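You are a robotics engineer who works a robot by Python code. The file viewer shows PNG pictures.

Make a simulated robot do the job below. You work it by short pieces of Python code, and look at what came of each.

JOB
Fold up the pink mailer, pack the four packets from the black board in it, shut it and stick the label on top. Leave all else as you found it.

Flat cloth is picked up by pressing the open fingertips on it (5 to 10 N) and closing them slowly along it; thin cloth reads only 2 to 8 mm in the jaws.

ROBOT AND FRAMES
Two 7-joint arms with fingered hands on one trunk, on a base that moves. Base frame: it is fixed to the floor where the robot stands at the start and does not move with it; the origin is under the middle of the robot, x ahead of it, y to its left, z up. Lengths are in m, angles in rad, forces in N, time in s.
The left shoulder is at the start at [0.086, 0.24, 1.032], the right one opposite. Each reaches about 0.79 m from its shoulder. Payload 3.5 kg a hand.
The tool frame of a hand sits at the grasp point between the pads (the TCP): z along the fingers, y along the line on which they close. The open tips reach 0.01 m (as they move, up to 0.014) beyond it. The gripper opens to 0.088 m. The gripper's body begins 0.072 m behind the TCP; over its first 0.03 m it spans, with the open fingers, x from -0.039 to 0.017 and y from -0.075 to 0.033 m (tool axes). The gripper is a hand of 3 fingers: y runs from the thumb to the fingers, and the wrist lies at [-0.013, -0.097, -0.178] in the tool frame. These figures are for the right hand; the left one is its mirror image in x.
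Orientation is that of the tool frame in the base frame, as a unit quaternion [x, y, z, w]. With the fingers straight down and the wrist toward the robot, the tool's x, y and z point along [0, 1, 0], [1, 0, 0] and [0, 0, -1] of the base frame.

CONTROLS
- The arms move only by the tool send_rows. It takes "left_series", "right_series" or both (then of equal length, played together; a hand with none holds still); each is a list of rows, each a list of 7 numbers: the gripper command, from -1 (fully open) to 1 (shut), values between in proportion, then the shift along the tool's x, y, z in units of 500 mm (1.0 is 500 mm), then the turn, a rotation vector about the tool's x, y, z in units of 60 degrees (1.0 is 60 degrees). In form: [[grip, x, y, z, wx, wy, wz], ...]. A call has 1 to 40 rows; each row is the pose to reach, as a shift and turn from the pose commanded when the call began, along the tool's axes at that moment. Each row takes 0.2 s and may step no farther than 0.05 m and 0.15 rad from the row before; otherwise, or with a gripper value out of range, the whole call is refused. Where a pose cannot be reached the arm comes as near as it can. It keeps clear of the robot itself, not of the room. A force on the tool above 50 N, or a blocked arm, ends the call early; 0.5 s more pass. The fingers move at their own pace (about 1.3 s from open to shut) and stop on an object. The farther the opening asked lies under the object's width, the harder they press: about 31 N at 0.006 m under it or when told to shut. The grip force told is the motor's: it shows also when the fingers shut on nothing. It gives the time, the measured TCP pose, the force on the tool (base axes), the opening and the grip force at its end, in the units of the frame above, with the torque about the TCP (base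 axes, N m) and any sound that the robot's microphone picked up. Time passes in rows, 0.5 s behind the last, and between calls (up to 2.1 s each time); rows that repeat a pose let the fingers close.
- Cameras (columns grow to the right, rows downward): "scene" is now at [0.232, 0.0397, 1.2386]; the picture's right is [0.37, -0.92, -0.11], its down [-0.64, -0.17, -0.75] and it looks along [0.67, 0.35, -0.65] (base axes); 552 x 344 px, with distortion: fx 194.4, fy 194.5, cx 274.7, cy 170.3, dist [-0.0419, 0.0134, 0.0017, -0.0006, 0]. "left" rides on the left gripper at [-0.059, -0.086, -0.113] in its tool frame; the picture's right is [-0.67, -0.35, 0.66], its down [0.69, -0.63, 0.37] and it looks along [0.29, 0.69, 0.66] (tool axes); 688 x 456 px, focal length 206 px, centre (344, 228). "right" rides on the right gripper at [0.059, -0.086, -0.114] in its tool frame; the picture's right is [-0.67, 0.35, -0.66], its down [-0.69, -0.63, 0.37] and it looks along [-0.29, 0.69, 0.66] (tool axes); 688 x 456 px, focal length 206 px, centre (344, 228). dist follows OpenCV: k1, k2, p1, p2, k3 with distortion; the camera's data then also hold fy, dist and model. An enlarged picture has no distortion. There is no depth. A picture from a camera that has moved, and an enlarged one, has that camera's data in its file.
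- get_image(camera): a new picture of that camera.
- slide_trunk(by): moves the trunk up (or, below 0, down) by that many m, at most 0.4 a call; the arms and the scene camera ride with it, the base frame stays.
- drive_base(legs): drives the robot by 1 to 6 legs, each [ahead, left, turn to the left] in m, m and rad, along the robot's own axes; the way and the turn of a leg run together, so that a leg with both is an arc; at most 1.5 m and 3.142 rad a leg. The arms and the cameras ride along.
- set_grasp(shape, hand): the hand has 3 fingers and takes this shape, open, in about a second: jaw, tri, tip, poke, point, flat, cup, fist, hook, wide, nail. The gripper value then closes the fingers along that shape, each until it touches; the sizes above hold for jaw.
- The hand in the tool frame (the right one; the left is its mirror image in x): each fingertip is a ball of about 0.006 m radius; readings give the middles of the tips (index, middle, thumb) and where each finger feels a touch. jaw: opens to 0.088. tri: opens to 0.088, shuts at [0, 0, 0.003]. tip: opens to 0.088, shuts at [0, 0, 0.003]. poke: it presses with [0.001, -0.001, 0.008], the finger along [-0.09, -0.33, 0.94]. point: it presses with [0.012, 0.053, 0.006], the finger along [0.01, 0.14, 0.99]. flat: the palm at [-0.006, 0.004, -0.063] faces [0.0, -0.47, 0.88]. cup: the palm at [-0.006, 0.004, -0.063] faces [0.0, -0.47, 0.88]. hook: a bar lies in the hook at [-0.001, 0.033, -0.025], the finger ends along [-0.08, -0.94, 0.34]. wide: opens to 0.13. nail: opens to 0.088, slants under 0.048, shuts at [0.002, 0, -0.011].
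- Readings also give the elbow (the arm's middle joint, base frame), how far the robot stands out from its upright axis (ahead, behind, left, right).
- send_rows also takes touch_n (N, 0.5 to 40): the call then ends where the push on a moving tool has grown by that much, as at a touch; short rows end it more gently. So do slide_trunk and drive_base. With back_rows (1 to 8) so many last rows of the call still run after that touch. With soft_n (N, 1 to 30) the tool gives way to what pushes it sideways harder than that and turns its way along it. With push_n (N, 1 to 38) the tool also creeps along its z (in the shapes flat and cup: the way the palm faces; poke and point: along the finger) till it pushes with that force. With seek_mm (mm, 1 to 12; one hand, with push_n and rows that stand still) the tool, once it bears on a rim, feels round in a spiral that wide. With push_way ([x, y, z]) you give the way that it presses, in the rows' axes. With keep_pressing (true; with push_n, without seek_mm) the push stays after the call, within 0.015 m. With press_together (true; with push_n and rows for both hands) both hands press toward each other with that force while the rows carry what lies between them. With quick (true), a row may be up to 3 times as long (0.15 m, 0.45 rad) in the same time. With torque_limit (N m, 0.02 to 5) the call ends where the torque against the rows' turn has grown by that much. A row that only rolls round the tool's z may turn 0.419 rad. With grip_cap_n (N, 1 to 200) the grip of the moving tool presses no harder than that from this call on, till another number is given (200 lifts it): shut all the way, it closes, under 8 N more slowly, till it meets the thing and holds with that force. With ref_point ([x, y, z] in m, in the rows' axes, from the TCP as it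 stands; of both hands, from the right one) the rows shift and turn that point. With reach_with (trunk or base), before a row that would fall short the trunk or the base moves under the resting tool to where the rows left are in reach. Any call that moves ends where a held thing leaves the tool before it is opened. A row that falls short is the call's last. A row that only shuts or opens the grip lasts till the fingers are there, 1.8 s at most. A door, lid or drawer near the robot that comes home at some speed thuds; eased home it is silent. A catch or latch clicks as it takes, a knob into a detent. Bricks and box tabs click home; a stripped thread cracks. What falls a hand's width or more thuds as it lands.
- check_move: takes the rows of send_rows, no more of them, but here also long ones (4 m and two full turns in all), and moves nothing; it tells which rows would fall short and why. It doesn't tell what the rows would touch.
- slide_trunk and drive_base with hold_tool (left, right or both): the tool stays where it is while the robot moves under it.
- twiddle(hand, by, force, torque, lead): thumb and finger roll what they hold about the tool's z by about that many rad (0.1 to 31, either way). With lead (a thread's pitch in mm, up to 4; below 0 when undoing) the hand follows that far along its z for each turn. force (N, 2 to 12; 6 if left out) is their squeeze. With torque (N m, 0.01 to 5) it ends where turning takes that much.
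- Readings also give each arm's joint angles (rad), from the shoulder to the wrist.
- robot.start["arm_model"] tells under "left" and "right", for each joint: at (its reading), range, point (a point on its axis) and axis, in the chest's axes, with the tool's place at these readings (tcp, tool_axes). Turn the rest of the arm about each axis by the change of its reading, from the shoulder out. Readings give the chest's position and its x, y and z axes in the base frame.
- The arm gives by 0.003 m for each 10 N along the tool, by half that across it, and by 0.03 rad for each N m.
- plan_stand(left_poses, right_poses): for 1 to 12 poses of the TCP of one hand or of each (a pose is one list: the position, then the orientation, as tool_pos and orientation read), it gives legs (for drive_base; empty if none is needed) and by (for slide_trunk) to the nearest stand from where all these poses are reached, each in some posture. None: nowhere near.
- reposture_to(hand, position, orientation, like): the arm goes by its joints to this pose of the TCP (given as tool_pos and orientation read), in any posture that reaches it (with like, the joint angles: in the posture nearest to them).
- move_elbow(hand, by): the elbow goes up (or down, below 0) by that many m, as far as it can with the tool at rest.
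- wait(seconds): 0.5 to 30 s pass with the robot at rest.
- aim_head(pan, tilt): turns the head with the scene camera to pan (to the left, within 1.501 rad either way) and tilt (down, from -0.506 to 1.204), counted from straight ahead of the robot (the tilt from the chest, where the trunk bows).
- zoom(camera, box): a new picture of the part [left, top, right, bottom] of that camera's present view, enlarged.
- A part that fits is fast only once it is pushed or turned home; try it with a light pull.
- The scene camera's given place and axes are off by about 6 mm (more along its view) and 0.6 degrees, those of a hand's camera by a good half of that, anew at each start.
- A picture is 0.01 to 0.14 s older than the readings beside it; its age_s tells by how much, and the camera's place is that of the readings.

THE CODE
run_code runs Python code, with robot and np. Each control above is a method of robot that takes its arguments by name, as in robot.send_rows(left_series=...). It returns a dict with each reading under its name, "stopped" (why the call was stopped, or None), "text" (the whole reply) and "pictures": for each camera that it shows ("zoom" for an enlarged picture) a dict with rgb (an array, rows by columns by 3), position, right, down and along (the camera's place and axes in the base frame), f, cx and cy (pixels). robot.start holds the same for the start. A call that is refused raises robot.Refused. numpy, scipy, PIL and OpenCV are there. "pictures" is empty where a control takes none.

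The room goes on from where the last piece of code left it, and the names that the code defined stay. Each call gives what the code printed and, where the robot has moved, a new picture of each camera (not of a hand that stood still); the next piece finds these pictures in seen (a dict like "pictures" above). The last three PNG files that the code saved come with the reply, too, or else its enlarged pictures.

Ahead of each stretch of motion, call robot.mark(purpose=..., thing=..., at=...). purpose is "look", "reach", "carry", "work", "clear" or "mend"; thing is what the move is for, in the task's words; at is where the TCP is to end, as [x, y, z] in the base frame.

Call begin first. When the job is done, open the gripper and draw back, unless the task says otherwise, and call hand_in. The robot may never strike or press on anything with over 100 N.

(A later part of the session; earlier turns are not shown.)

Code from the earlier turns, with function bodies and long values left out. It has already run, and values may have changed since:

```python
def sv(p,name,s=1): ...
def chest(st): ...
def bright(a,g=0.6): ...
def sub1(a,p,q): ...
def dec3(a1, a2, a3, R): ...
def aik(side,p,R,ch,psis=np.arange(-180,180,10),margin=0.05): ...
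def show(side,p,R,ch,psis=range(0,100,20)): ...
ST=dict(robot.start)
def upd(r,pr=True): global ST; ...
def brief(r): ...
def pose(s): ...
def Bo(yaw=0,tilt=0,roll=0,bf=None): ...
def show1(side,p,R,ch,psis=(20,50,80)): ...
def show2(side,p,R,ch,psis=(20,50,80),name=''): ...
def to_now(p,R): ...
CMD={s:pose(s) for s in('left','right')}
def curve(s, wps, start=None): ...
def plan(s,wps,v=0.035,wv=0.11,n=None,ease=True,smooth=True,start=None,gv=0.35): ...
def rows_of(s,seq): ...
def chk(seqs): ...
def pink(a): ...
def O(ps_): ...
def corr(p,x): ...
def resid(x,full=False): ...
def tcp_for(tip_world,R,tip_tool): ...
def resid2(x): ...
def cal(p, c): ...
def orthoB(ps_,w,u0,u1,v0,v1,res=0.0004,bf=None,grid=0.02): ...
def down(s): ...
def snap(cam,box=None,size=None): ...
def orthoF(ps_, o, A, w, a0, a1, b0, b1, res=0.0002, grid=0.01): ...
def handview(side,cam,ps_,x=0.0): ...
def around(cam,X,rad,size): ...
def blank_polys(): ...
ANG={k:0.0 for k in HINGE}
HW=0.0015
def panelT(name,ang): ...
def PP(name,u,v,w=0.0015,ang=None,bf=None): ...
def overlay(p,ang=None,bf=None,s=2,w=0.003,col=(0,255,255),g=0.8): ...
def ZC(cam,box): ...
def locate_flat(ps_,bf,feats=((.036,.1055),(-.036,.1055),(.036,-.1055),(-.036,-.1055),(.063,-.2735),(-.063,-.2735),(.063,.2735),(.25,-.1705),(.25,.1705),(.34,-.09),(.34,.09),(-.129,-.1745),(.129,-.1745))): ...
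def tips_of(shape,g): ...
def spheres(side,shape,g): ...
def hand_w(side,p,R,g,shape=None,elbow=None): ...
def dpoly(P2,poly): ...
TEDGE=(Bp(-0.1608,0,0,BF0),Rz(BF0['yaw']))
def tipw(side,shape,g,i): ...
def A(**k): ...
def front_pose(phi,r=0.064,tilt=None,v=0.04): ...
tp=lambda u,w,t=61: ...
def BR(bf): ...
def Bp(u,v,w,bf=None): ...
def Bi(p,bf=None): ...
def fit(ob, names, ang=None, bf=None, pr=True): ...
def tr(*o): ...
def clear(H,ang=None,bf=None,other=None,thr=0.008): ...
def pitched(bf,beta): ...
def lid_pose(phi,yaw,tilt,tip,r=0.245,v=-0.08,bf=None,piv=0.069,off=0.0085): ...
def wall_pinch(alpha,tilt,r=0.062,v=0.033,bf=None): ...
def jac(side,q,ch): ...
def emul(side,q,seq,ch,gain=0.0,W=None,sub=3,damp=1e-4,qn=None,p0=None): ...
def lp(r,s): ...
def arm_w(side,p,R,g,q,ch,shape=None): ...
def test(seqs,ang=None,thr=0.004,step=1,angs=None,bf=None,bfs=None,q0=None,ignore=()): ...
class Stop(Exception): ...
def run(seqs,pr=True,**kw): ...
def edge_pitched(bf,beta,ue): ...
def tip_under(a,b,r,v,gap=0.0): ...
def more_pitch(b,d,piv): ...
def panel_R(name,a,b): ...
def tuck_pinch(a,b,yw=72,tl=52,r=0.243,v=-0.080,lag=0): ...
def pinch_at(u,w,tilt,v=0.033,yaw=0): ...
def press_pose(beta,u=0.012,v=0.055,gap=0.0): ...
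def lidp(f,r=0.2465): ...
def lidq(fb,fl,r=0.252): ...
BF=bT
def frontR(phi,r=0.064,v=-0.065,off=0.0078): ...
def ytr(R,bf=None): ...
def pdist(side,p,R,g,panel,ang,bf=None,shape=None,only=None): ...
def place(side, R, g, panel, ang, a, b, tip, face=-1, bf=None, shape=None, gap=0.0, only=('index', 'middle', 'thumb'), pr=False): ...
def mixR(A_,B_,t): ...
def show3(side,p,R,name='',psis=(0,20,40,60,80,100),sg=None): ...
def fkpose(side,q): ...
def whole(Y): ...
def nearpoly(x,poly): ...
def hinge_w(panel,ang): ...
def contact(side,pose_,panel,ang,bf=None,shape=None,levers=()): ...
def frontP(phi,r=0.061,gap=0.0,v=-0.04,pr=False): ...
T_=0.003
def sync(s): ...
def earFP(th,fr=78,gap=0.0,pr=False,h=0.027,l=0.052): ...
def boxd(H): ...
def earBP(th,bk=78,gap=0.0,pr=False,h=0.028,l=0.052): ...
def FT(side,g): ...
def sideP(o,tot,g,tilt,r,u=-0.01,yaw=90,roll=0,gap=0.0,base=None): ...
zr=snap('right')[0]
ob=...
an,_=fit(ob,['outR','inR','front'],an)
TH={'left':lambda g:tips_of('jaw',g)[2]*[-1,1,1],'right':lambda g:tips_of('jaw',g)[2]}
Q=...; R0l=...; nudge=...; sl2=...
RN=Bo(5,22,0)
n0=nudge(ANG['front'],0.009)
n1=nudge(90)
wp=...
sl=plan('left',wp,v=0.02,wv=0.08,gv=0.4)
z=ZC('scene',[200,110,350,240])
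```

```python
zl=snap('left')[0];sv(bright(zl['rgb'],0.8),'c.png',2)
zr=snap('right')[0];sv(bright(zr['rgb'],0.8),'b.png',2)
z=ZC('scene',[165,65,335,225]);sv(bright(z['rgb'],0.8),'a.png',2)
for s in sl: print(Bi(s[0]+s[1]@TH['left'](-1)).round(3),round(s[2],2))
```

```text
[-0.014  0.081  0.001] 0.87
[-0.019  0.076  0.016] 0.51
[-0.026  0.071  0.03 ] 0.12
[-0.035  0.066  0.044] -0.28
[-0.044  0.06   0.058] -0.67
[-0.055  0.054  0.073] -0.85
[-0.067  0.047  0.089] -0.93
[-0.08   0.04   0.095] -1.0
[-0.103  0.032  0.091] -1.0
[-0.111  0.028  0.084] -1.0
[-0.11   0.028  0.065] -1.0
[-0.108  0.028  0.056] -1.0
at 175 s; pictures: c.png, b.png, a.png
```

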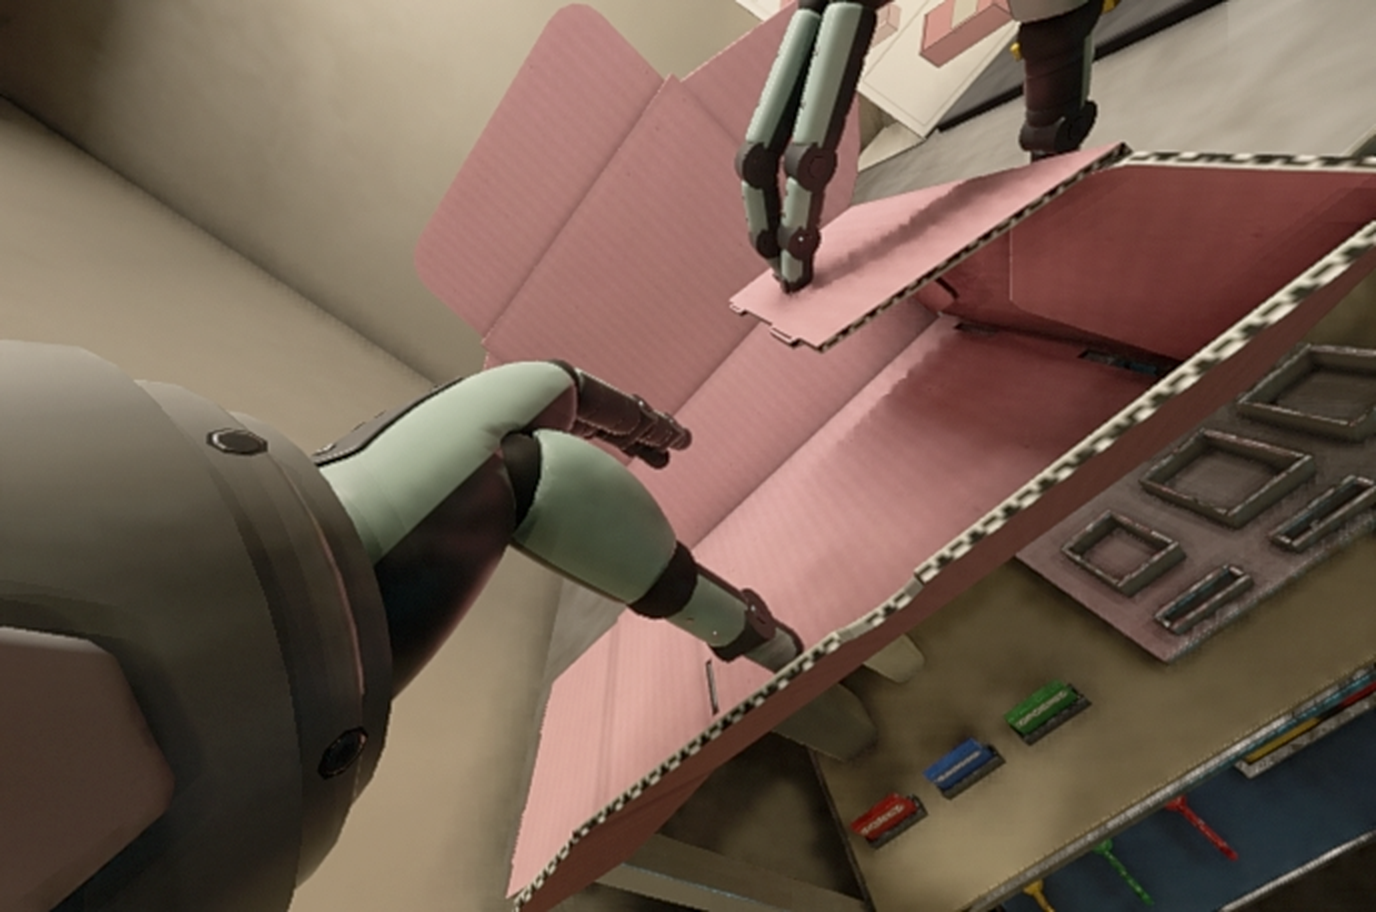

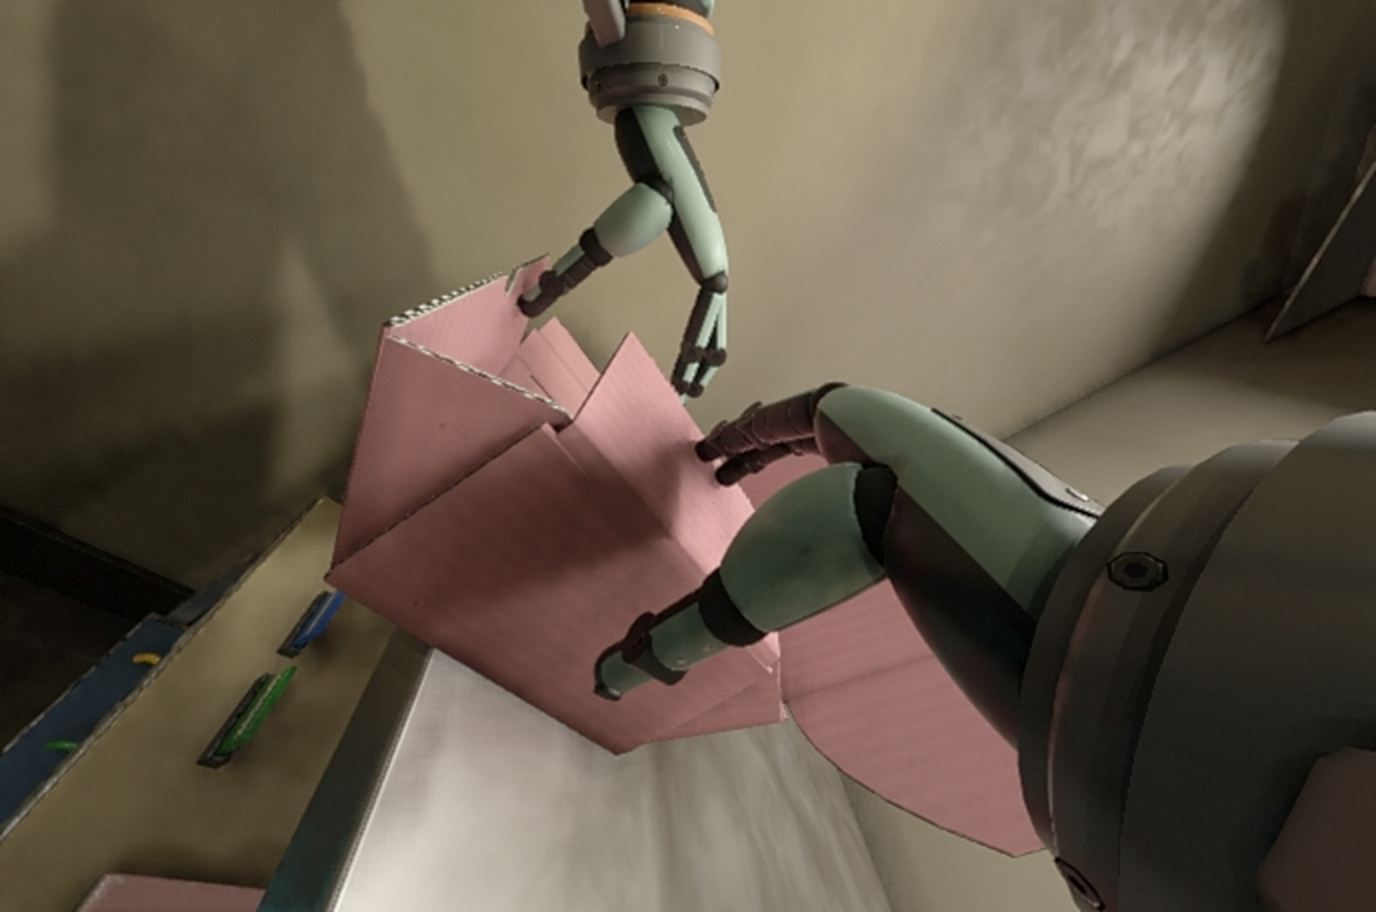

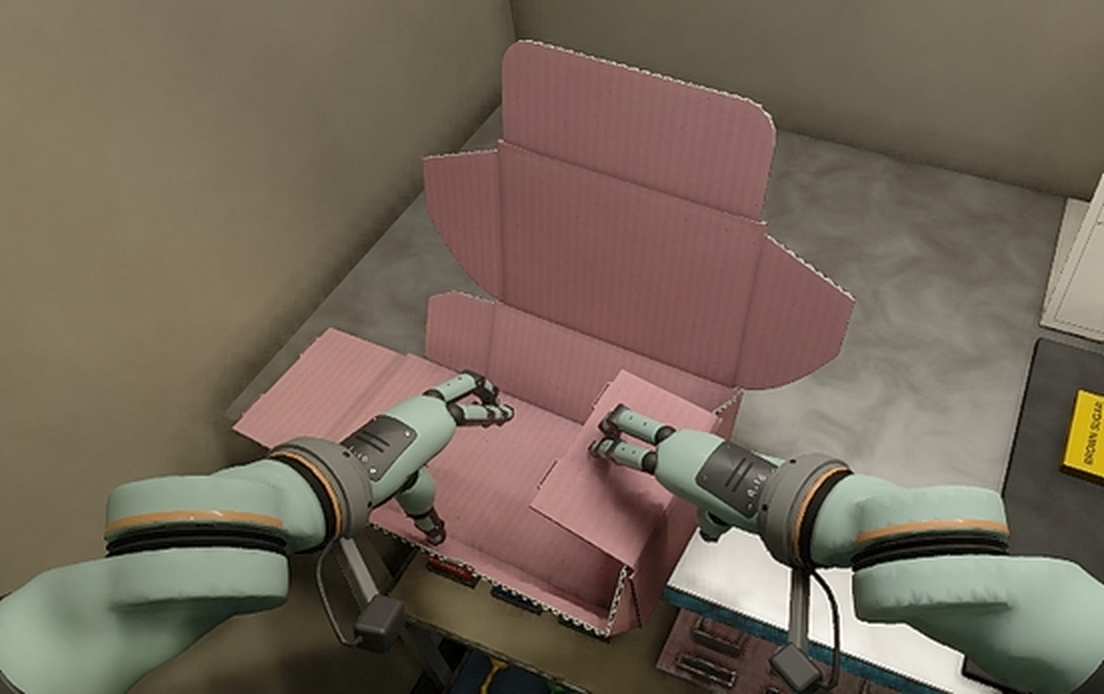

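```python
ob=[(z,2,'inL',0.0635,0.2735,T_,330,328),(z,2,'inL',-0.0635,0.2735,T_,232,429),(z,2,'outL',0.0705,0.191,T_,409,353),
(z,2,'front',-0.147,-0.1095,HW,607,635),(z,2,'inR',-0.0635,-0.2735,0,530,504),(z,2,'inR',0.0635,-0.2735,0,623,370),
(z,2,'back',0.1465,-0.1095,HW,741,390),(z,2,'dustR',0.25,-0.1705,HW,854,298),(z,2,'dustL',0.25,0.1705,HW,424,158),
(zr,2,'outR',-0.0705,-0.112,0,326,579),(zr,2,'outR',0.0705,-0.112,0,620,753),(zr,2,'outR',-0.0705,-0.191,0,546,424),(zr,2,'front',-0.147,-0.1095,HW,387,325),(zr,2,'inR',-0.0635,-0.2735,0,629,332),
(zl,2,'inR',-0.0635,-0.2735,0,818,346),(zl,2,'inR',0.0635,-0.2735,0,729,302),(zl,2,'front',-0.147,-0.0115,HW,918,577),(zl,2,'front',-0.147,0.1095,HW,578,834)]
an,bf=fit(ob,['x','y','yaw','front','back','lid','outR','inR'],A(front=62),{'c':BF['c'].copy(),'yaw':3})
an2,bf2=fit(ob,['x','y','z','yaw','pitch','roll','front','back','lid','outR','inR'],an,bf)
sv(overlay(z,an,bf,2),'a.png')
print(Bi(TEDGE[0],bf), [Bi(TEDGE[0]+TEDGE[1][:,1]*t,bf).round(3) for t in(-0.1,0.1,0.3)])
```

```text
{'front': 60.2, 'back': 59.2, 'lid': 16.2, 'outR': 90.9, 'inR': 36.5} {'c': array([0.591, 0.349, 0.8  ]), 'yaw': np.float64(2.0841)} res mm [1.3 0.9 0.9 1.3 0.5 1.9 0.6 0.2 0.3 1.3 1.3 3.4 2.5 1.  0.1 0.4 1.7 2.3]
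{'front': 59.9, 'back': 59.3, 'lid': 16.1, 'outR': 90.7, 'inR': 37.5} {'c': array([0.591, 0.349, 0.801]), 'yaw': np.float64(2.0156), 'pitch': np.float64(0.1183), 'roll': np.float64(-0.2951)} res mm [0.3 0.6 0.2 1.4 0.7 1.7 0.5 0.6 0.5 1.1 0.9 2.1 1.  0.6 0.1 0.6 1.7 3.1]
[-0.038 -0.026  0.   ] [array([-0.032, -0.125,  0.   ]), array([-0.044,  0.074,  0.   ]), array([-0.055,  0.274,  0.   ])]
at 175 s; pictures: a.png
```

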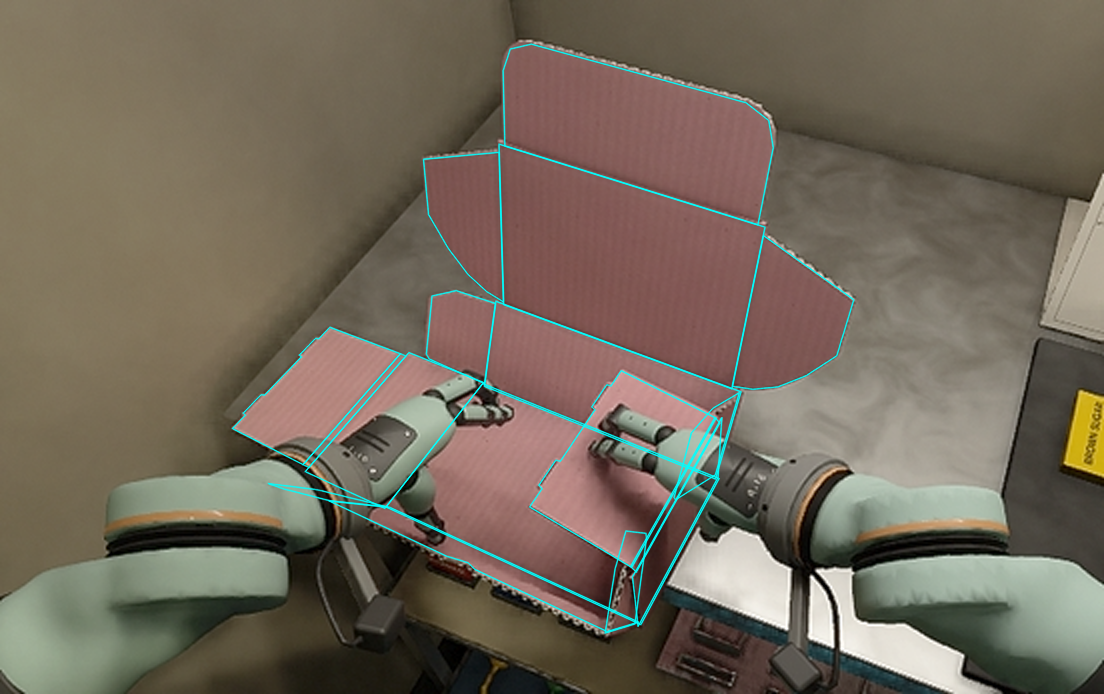

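```python
BF.update(bf);ANG.update(an);ANG.update(earFR=93,earBR=93)
sync('left');ch=chest(ST)
print('L',Bi(CMD['left'][0]).round(3),ytr(CMD['left'][1]),'thumb',Bi(CMD['left'][0]+CMD['left'][1]@TH['left'](-1)).round(3),'R',Bi(CMD['right'][0]).round(3),ytr(CMD['right'][1]),'R tips',Bi(pose('right')[0]+np.array(ST['right_fingertips'])@pose('right')[1].T).round(3))
for yw,tl in[(18,20),(24,20),(20,14)]:
    RN=Bo(yw,tl,0)
    def nudge(phi,gap=0.0,bf=None): return place('left',RN,-1,'front',A(front=phi),-0.069-0.064,-0.03,TH['left'](-1),gap=gap,only=('thumb',),bf=bf)
    def thumb_at(u,v,w,R): return (tcp_for(Bp(u,v,w),R,TH['left'](-1)),R,-1)
    n0=nudge(62,0.008);R0l=CMD['left'][1]
    wp=[thumb_at(-0.091,0.021,0.078,R0l),thumb_at(-0.097,0.008,0.096,mixR(R0l,RN,0.35)),thumb_at(-0.121,-0.015,0.092,mixR(R0l,RN,0.75)),thumb_at(-0.127,-0.028,0.068,RN),n0]
    sl=plan('left',wp,v=0.016,wv=0.07);print(yw,tl,Bi(n0[0]+RN@TH['left'](-1)).round(3))
    Q=test({'left':sl},A(front=62),thr=0.01)
    Q=test({'left':[nudge(75),nudge(90)]},angs=[A(front=75),A(front=90)],thr=0.012,q0={'left':Q['left'][-1]})
```

```text
L [-0.047  0.032  0.076] [-1.9 21.8 -0.1] thumb [-0.093  0.034  0.057] R [-0.005 -0.097  0.081] [ 79.1  30.  -10. ] R tips [[-0.008 -0.054  0.103]
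 [ 0.007 -0.057  0.104]
 [-0.009 -0.138  0.057]]
18 20 [-0.123 -0.03   0.045]
near: {'l:thumb2-front': (0, 0), 'l:index1-inR': (7, 9), 'l:index2-inR': (7, 9)}
  left n 10 end q [ 0.22  0.55 -0.73  2.38  0.24 -1.61  1.32] elbow [0.13 0.42 0.9 ] limit margin 0.04 j 4 max dq 0.15 elb zmin 0.9
near: {'l:thumb2-front': (0, 0), 'l:thumb1-inR': (3, 1), 'l:thumb2-inR': (3, 1)}
  left n 2 end q [ 0.36  0.47 -0.67  2.27  0.34 -1.67  1.3 ] elbow [0.18 0.42 0.9 ] limit margin 0.19 j 4 max dq 0.06 elb zmin 0.9
24 20 [-0.123 -0.03   0.045]
near: {'l:thumb2-front': (0, 0)}
  left n 12 end q [ 0.21  0.49 -0.73  2.37  0.19 -1.72  1.4 ] elbow [0.14 0.41 0.89] limit margin 0.04 j 4 max dq 0.13 elb zmin 0.89
near: {'l:thumb2-front': (0, 0), 'l:thumb1-inR': (3, 1), 'l:thumb2-inR': (3, 1)}
  left n 2 end q [ 0.35  0.41 -0.67  2.26  0.29 -1.77  1.37] elbow [0.19 0.41 0.89] limit margin 0.2 j 4 max dq 0.06 elb zmin 0.89
20 14 [-0.126 -0.03   0.044]
near: {'l:thumb2-front': (0, 0), 'l:index1-inR': (8, 10), 'l:thumb1-front': (10, 10)}
  left n 11 end q [ 0.28  0.54 -0.72  2.36  0.4  -1.77  1.4 ] elbow [0.15 0.43 0.9 ] limit margin 0.06 j 4 max dq 0.16 elb zmin 0.9
near: {'l:thumb1-front': (12, 0), 'l:thumb2-front': (0, 0), 'l:thumb1-inR': (1, 1), 'l:thumb2-inR': (1, 1)}
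  left n 2 end q [ 0.42  0.45 -0.66  2.24  0.5  -1.82  1.38] elbow [0.2  0.43 0.91] limit margin 0.21 j 4 max dq 0.06 elb zmin 0.9
at 175 s; pictures: none, as the robot has not moved
```

```python
RN=Bo(15,20,0)
def nudge(phi,gap=0.0,bf=None): return place('left',RN,-1,'front',A(front=phi),-0.069-0.062,-0.018,TH['left'](-1),gap=gap,only=('thumb',),bf=bf)
n0=nudge(62,0.007)
wp=[thumb_at(-0.090,0.03,0.076,R0l),thumb_at(-0.095,0.018,0.094,mixR(R0l,RN,0.35)),thumb_at(-0.119,-0.004,0.092,mixR(R0l,RN,0.75)),thumb_at(-0.126,-0.016,0.068,RN),n0]
sl=plan('left',wp,v=0.014,wv=0.07)
Q=test({'left':sl},A(front=62),thr=0.01)
c=chk({'left':sl})
if 'every row is in reach' in c['text']:
    robot.mark(purpose='mend',thing='front wall of the pink mailer',at=n0[0].tolist())
    r=run({'left':sl});sync('left')
    z=ZC('scene',[200,110,350,240]);sv(overlay(z,ANG,BF,2),'a.png')
    zl=snap('left')[0];sv(overlay(zl,ANG,BF,2),'c.png',1)
```

```text
near: {'l:thumb2-front': (0, 0), 'l:thumb1-front': (10, 10)}
  left n 11 end q [ 0.22  0.6  -0.69  2.37  0.28 -1.52  1.27] elbow [0.13 0.44 0.91] limit margin 0.05 j 4 max dq 0.14 elb zmin 0.91
check: 11 every row is in reach
left fingertips at the last pose, as now bent (base frame): [[0.559, 0.35, 0.875], [0.556, 0.364, 0.876], [0.47, 0.326, 0.842]]
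t 177.3 stopped: None
  left [0.5135, 0.3417, 0.8604] F [0.6, 0.3, 0.4] M [-0.01, 0.02, -0.03] w 0.0819 0.1 elb [0.1254, 0.4405, 0.9095] q [0.22, 0.6, -0.69, 2.37, 0.27, -1.51, 1.25]
  right [0.5896, 0.2529, 0.8845] F [-0.8, 2.3, 5.9] M [0.25, 0.0, 0.08] w 0.0788 0.0 elb [0.5538, -0.1995, 0.9231] q [0.48, 0.57, -0.79, 2.13, 0.53, -0.86, 0.43]
  | right_touch: [[0.0064, 0.0433, 0.0072], -, -]
  | left joints allow a turn about the tool's z of: [6.283, -1.047]
  | stops so far: 1
at 178 s; pictures: scene, left, a.png, c.png
```

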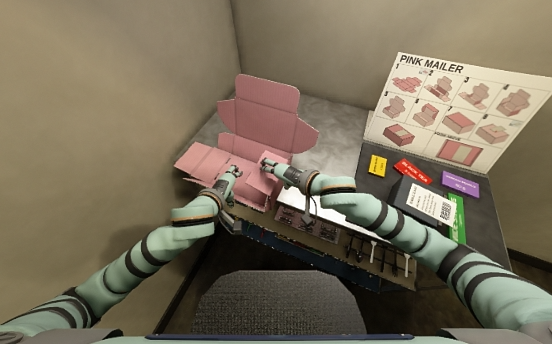

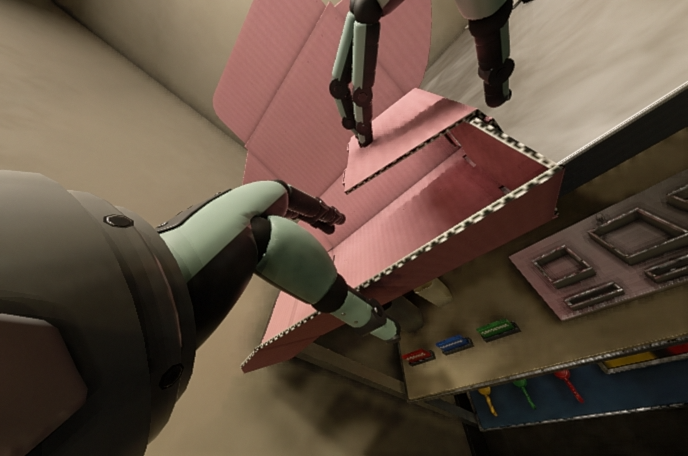

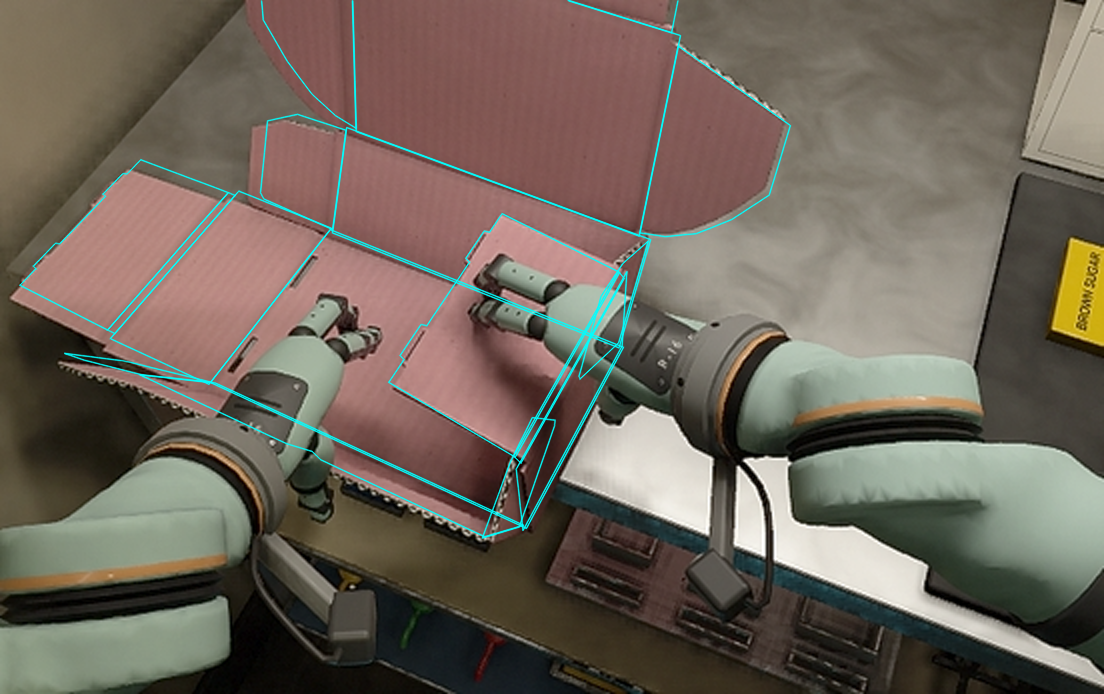

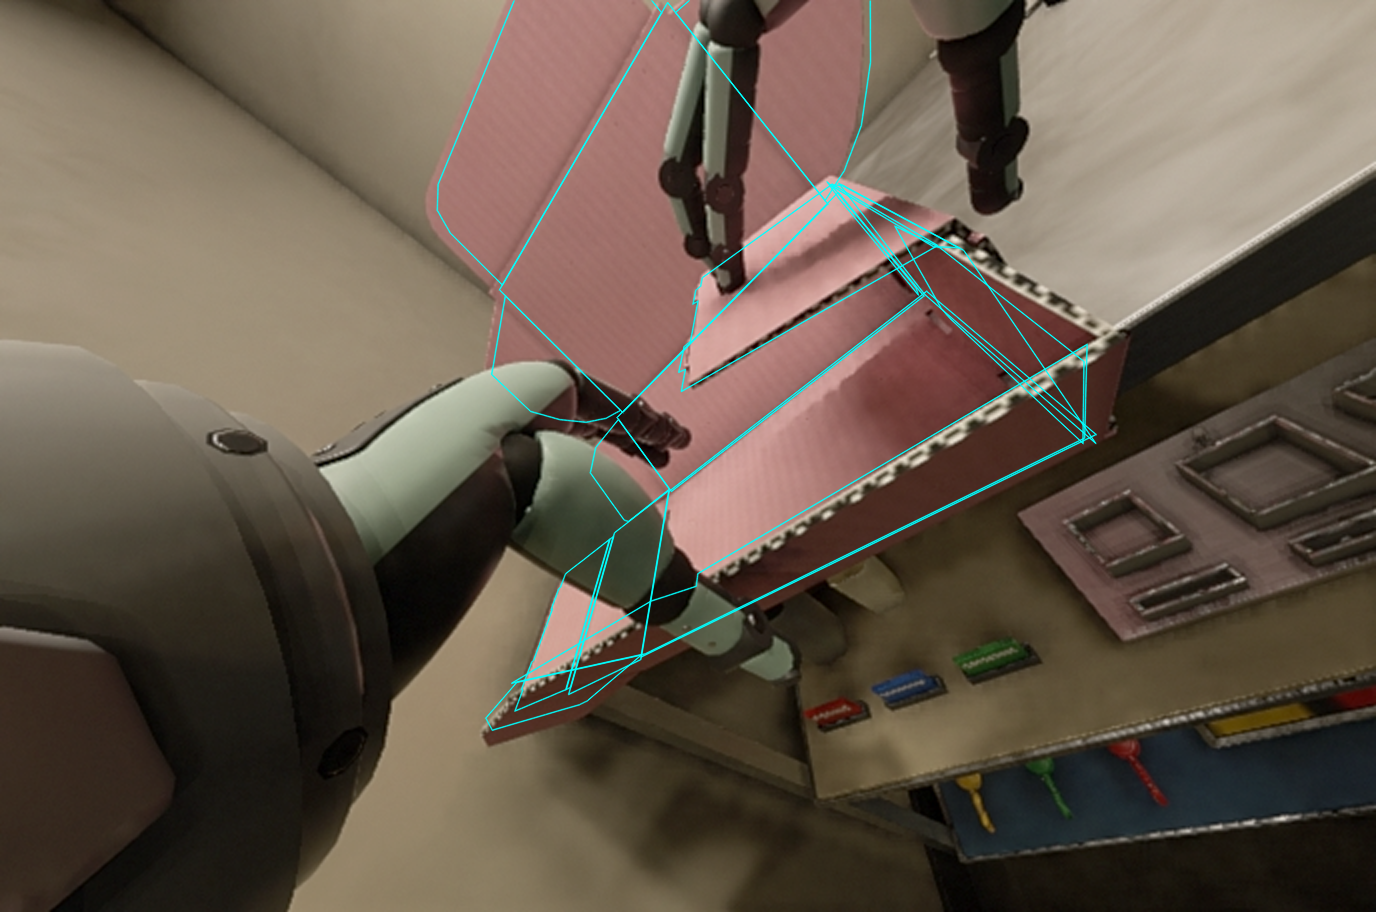

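```python
z_old=z
z=ZC('scene',[200,110,350,240]);
d=np.abs(z['rgb'].astype(int)-z_old['rgb'].astype(int)).max(2)
sv(np.clip(d*4,0,255).astype(np.uint8),'b.png',1.5);sv(bright(z['rgb'],0.8),'a.png',2)
zr=snap('right')[0];sv(bright(zr['rgb'],0.8),'c.png',2)
```

```text
at 181 s; pictures: b.png, a.png, c.png
```

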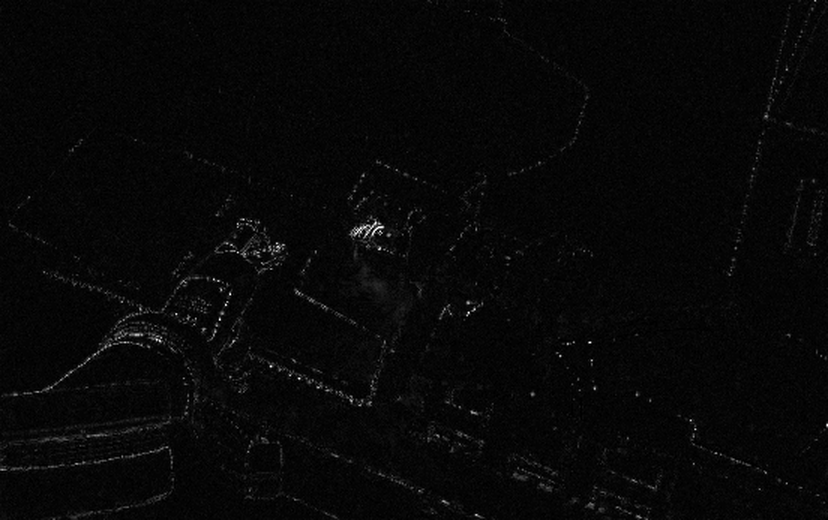

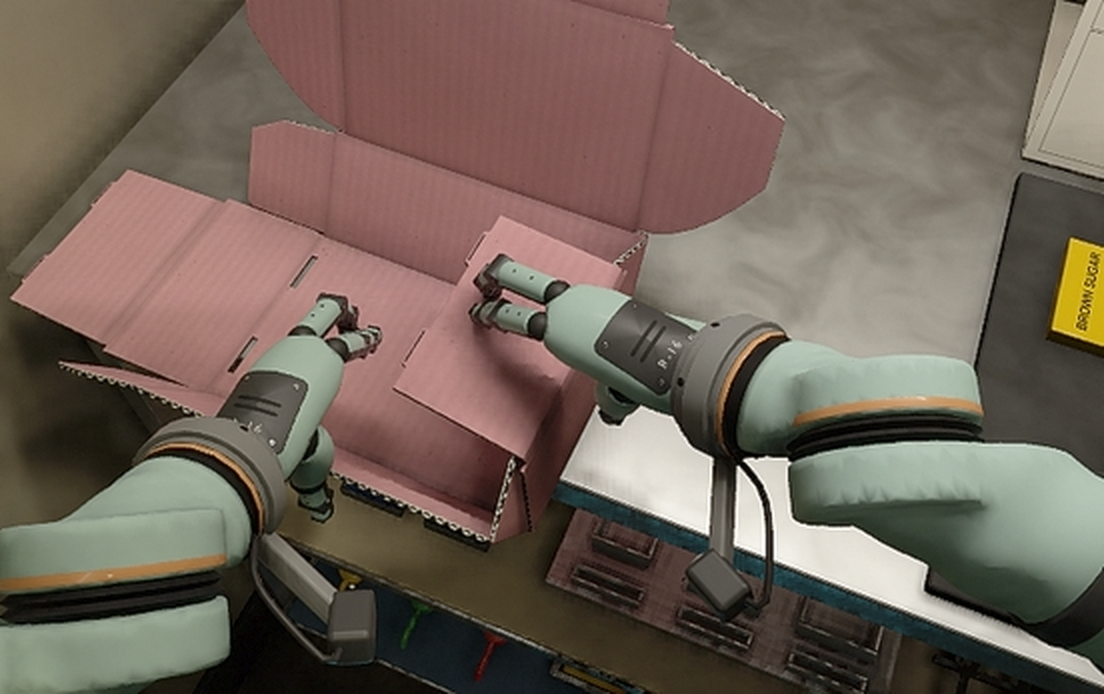

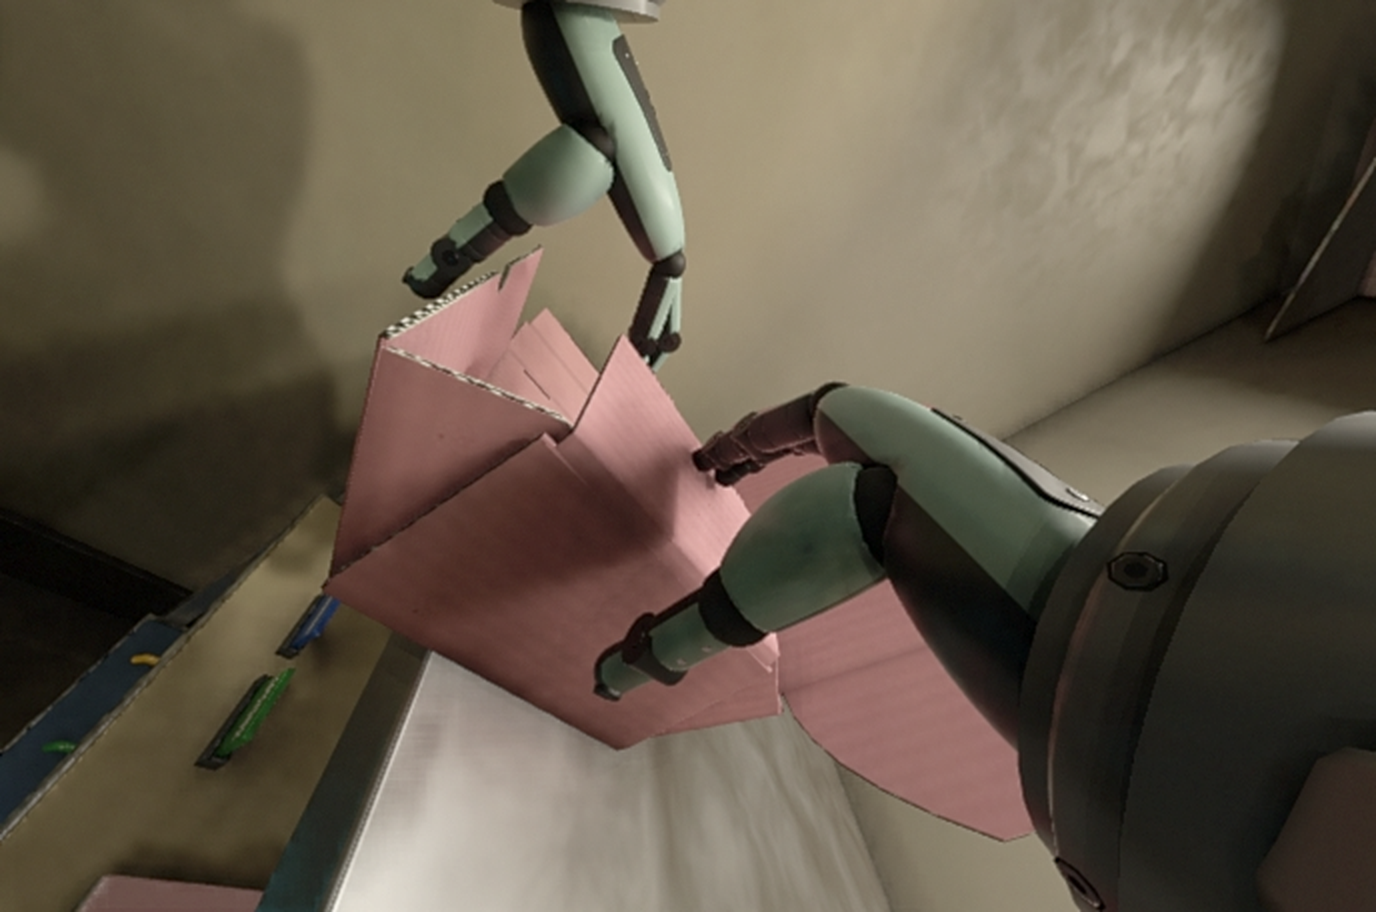

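```python
ob=[(z,2,'inL',0.0635,0.2735,T_,129,170),(z,2,'inL',-0.0635,0.2735,T_,10,298),(z,2,'outL',0.0705,0.191,T_,228,199),
(z,2,'front',-0.147,-0.1095,HW,491,541),(z,2,'inR',-0.0635,-0.2735,0,394,388),(z,2,'inR',0.0635,-0.2735,0,499,216),
(z,2,'back',0.1465,-0.1095,HW,646,235),(z,2,'dustR',0.25,-0.1705,HW,785,120),
(zr,2,'outR',-0.0705,-0.112,0,326,588),(zr,2,'outR',0.0705,-0.112,0,620,749),(zr,2,'outR',-0.0705,-0.191,0,546,434),(zr,2,'front',-0.147,-0.1095,HW,382,337),(zr,2,'inR',-0.0635,-0.2735,0,622,336)]
an,bf=fit(ob,['x','y','yaw','front','back','lid','outR','inR'],ANG,BF)
BF.update(bf);ANG.update(an)
RN=Bo(13,20,0)
s=plan('left',[nudge(66),nudge(78),nudge(91)],v=0.007,wv=0.05)
test({'left':s},A(front=90),thr=0.008,ignore=('front',))
robot.mark(purpose='work',thing='front wall of the pink mailer',at=s[-1][0].tolist())
r=run({'left':s})
z=ZC('scene',[200,110,350,240]);sv(overlay(z,A(front=88),BF,2),'a.png')
zr=snap('right')[0];sv(overlay(zr,A(front=88),BF,2),'c.png',1)
```

```text
{'front': 60.1, 'back': 57.6, 'lid': 18.7, 'outR': 89.6, 'inR': 39.8} {'c': array([0.588, 0.35 , 0.8  ]), 'yaw': np.float64(3.8541)} res mm [1.3 0.4 0.7 1.2 1.1 0.7 0.3 0.9 2.7 1.3 3.7 1.2 0.6]
near: {'l:thumb1-inR': (7, 8), 'l:thumb2-inR': (7, 8)}
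  left n 9 end q [ 0.36  0.5  -0.65  2.28  0.39 -1.6   1.23] elbow [0.18 0.43 0.91] limit margin 0.15 j 4 max dq 0.02 elb zmin 0.91
t 183.4 stopped: None
  left [0.5586, 0.3416, 0.8845] F [-2.9, 2.0, -1.0] M [0.03, 0.03, -0.04] w 0.0866 0.1 elb [0.1758, 0.4374, 0.9072] q [0.36, 0.51, -0.65, 2.28, 0.38, -1.59, 1.23]
  right [0.5911, 0.2518, 0.8815] F [1.3, -0.2, 3.8] M [0.17, 0.03, -0.09] w 0.0788 0.1 elb [0.5535, -0.1988, 0.9274] q [0.48, 0.57, -0.79, 2.13, 0.53, -0.87, 0.44]
  | left_touch: [-, -, [-0.0031, -0.0444, -0.0013]]
  | right_touch: [[0.006, 0.0412, 0.008], -, -]
  | left joints allow a turn about the tool's z of: [5.585, -0.873]
  | stops so far: 1
at 184 s; pictures: scene, left, a.png, c.png
```

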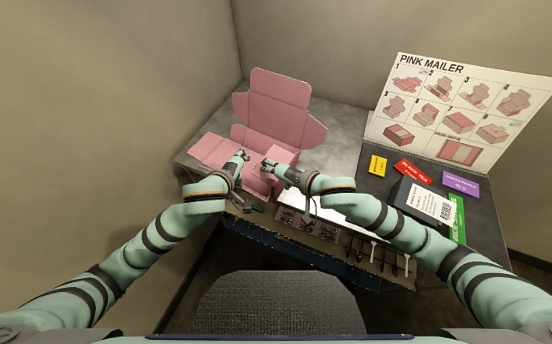

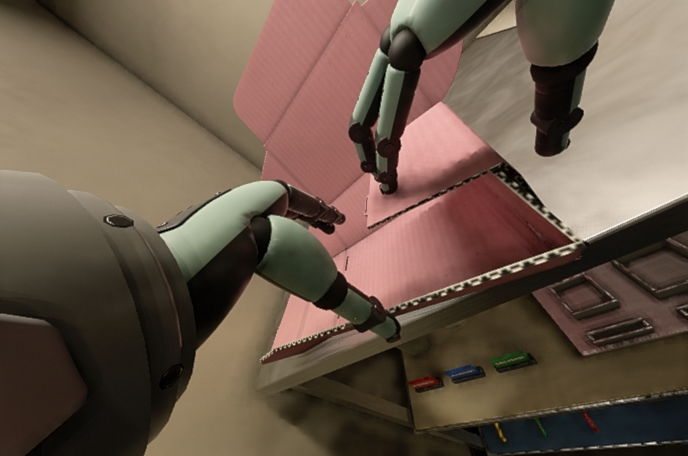

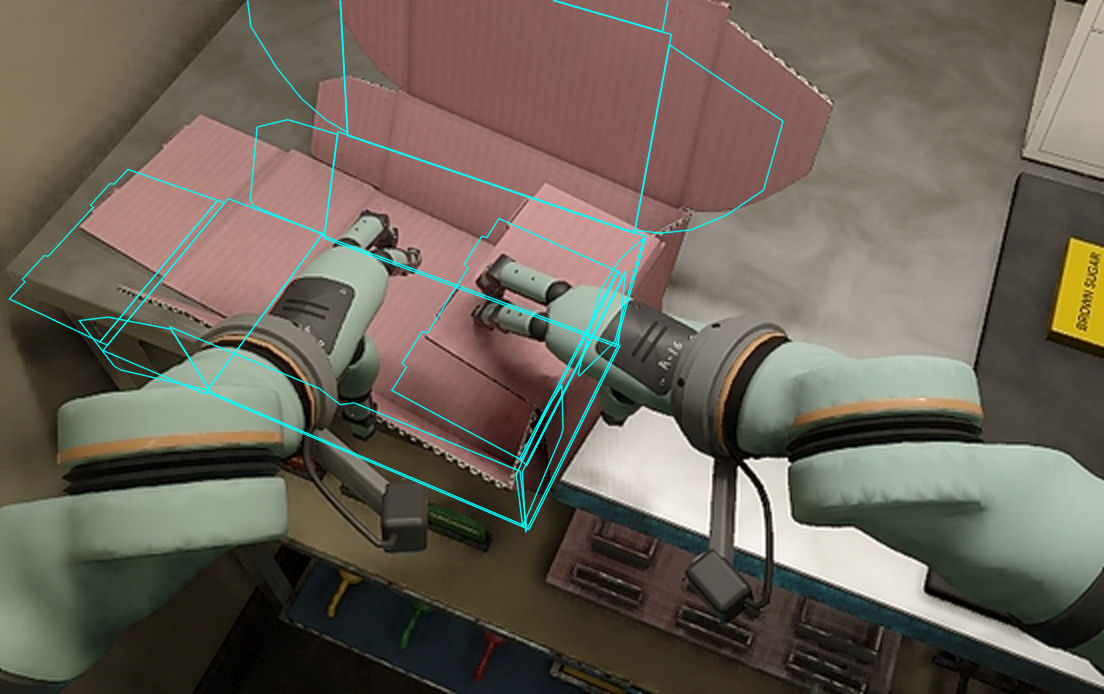

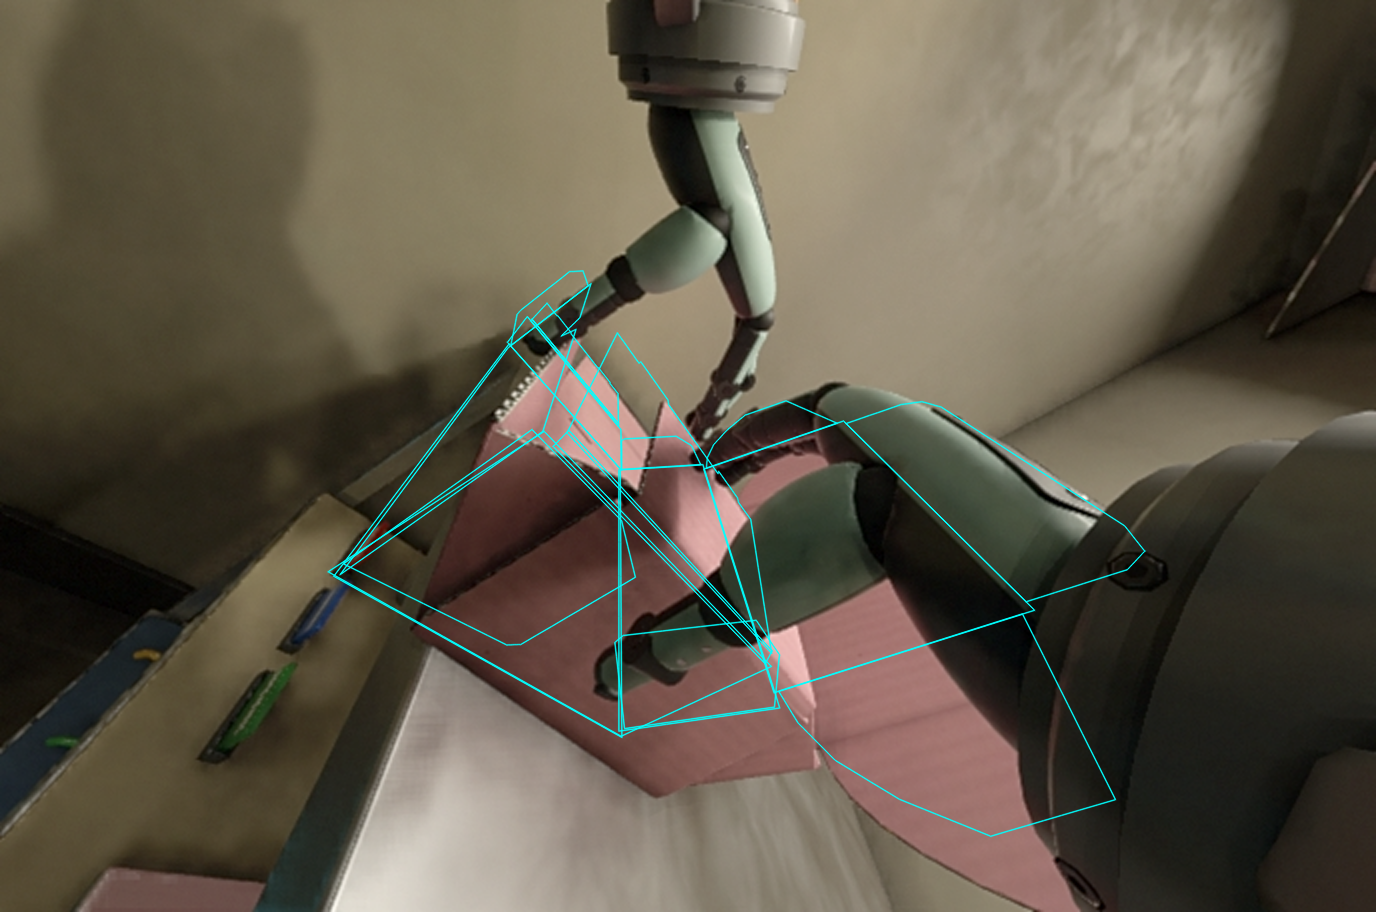

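```python
zl=snap('left')[0];sv(bright(zl['rgb'],0.8),'c.png',2)
sv(bright(zr['rgb'],0.8),'b.png',2)
z3=ZC('scene',[180,55,345,205]);sv(bright(z3['rgb'],0.8),'a.png',2)
```

```text
at 184 s; pictures: c.png, b.png, a.png
```

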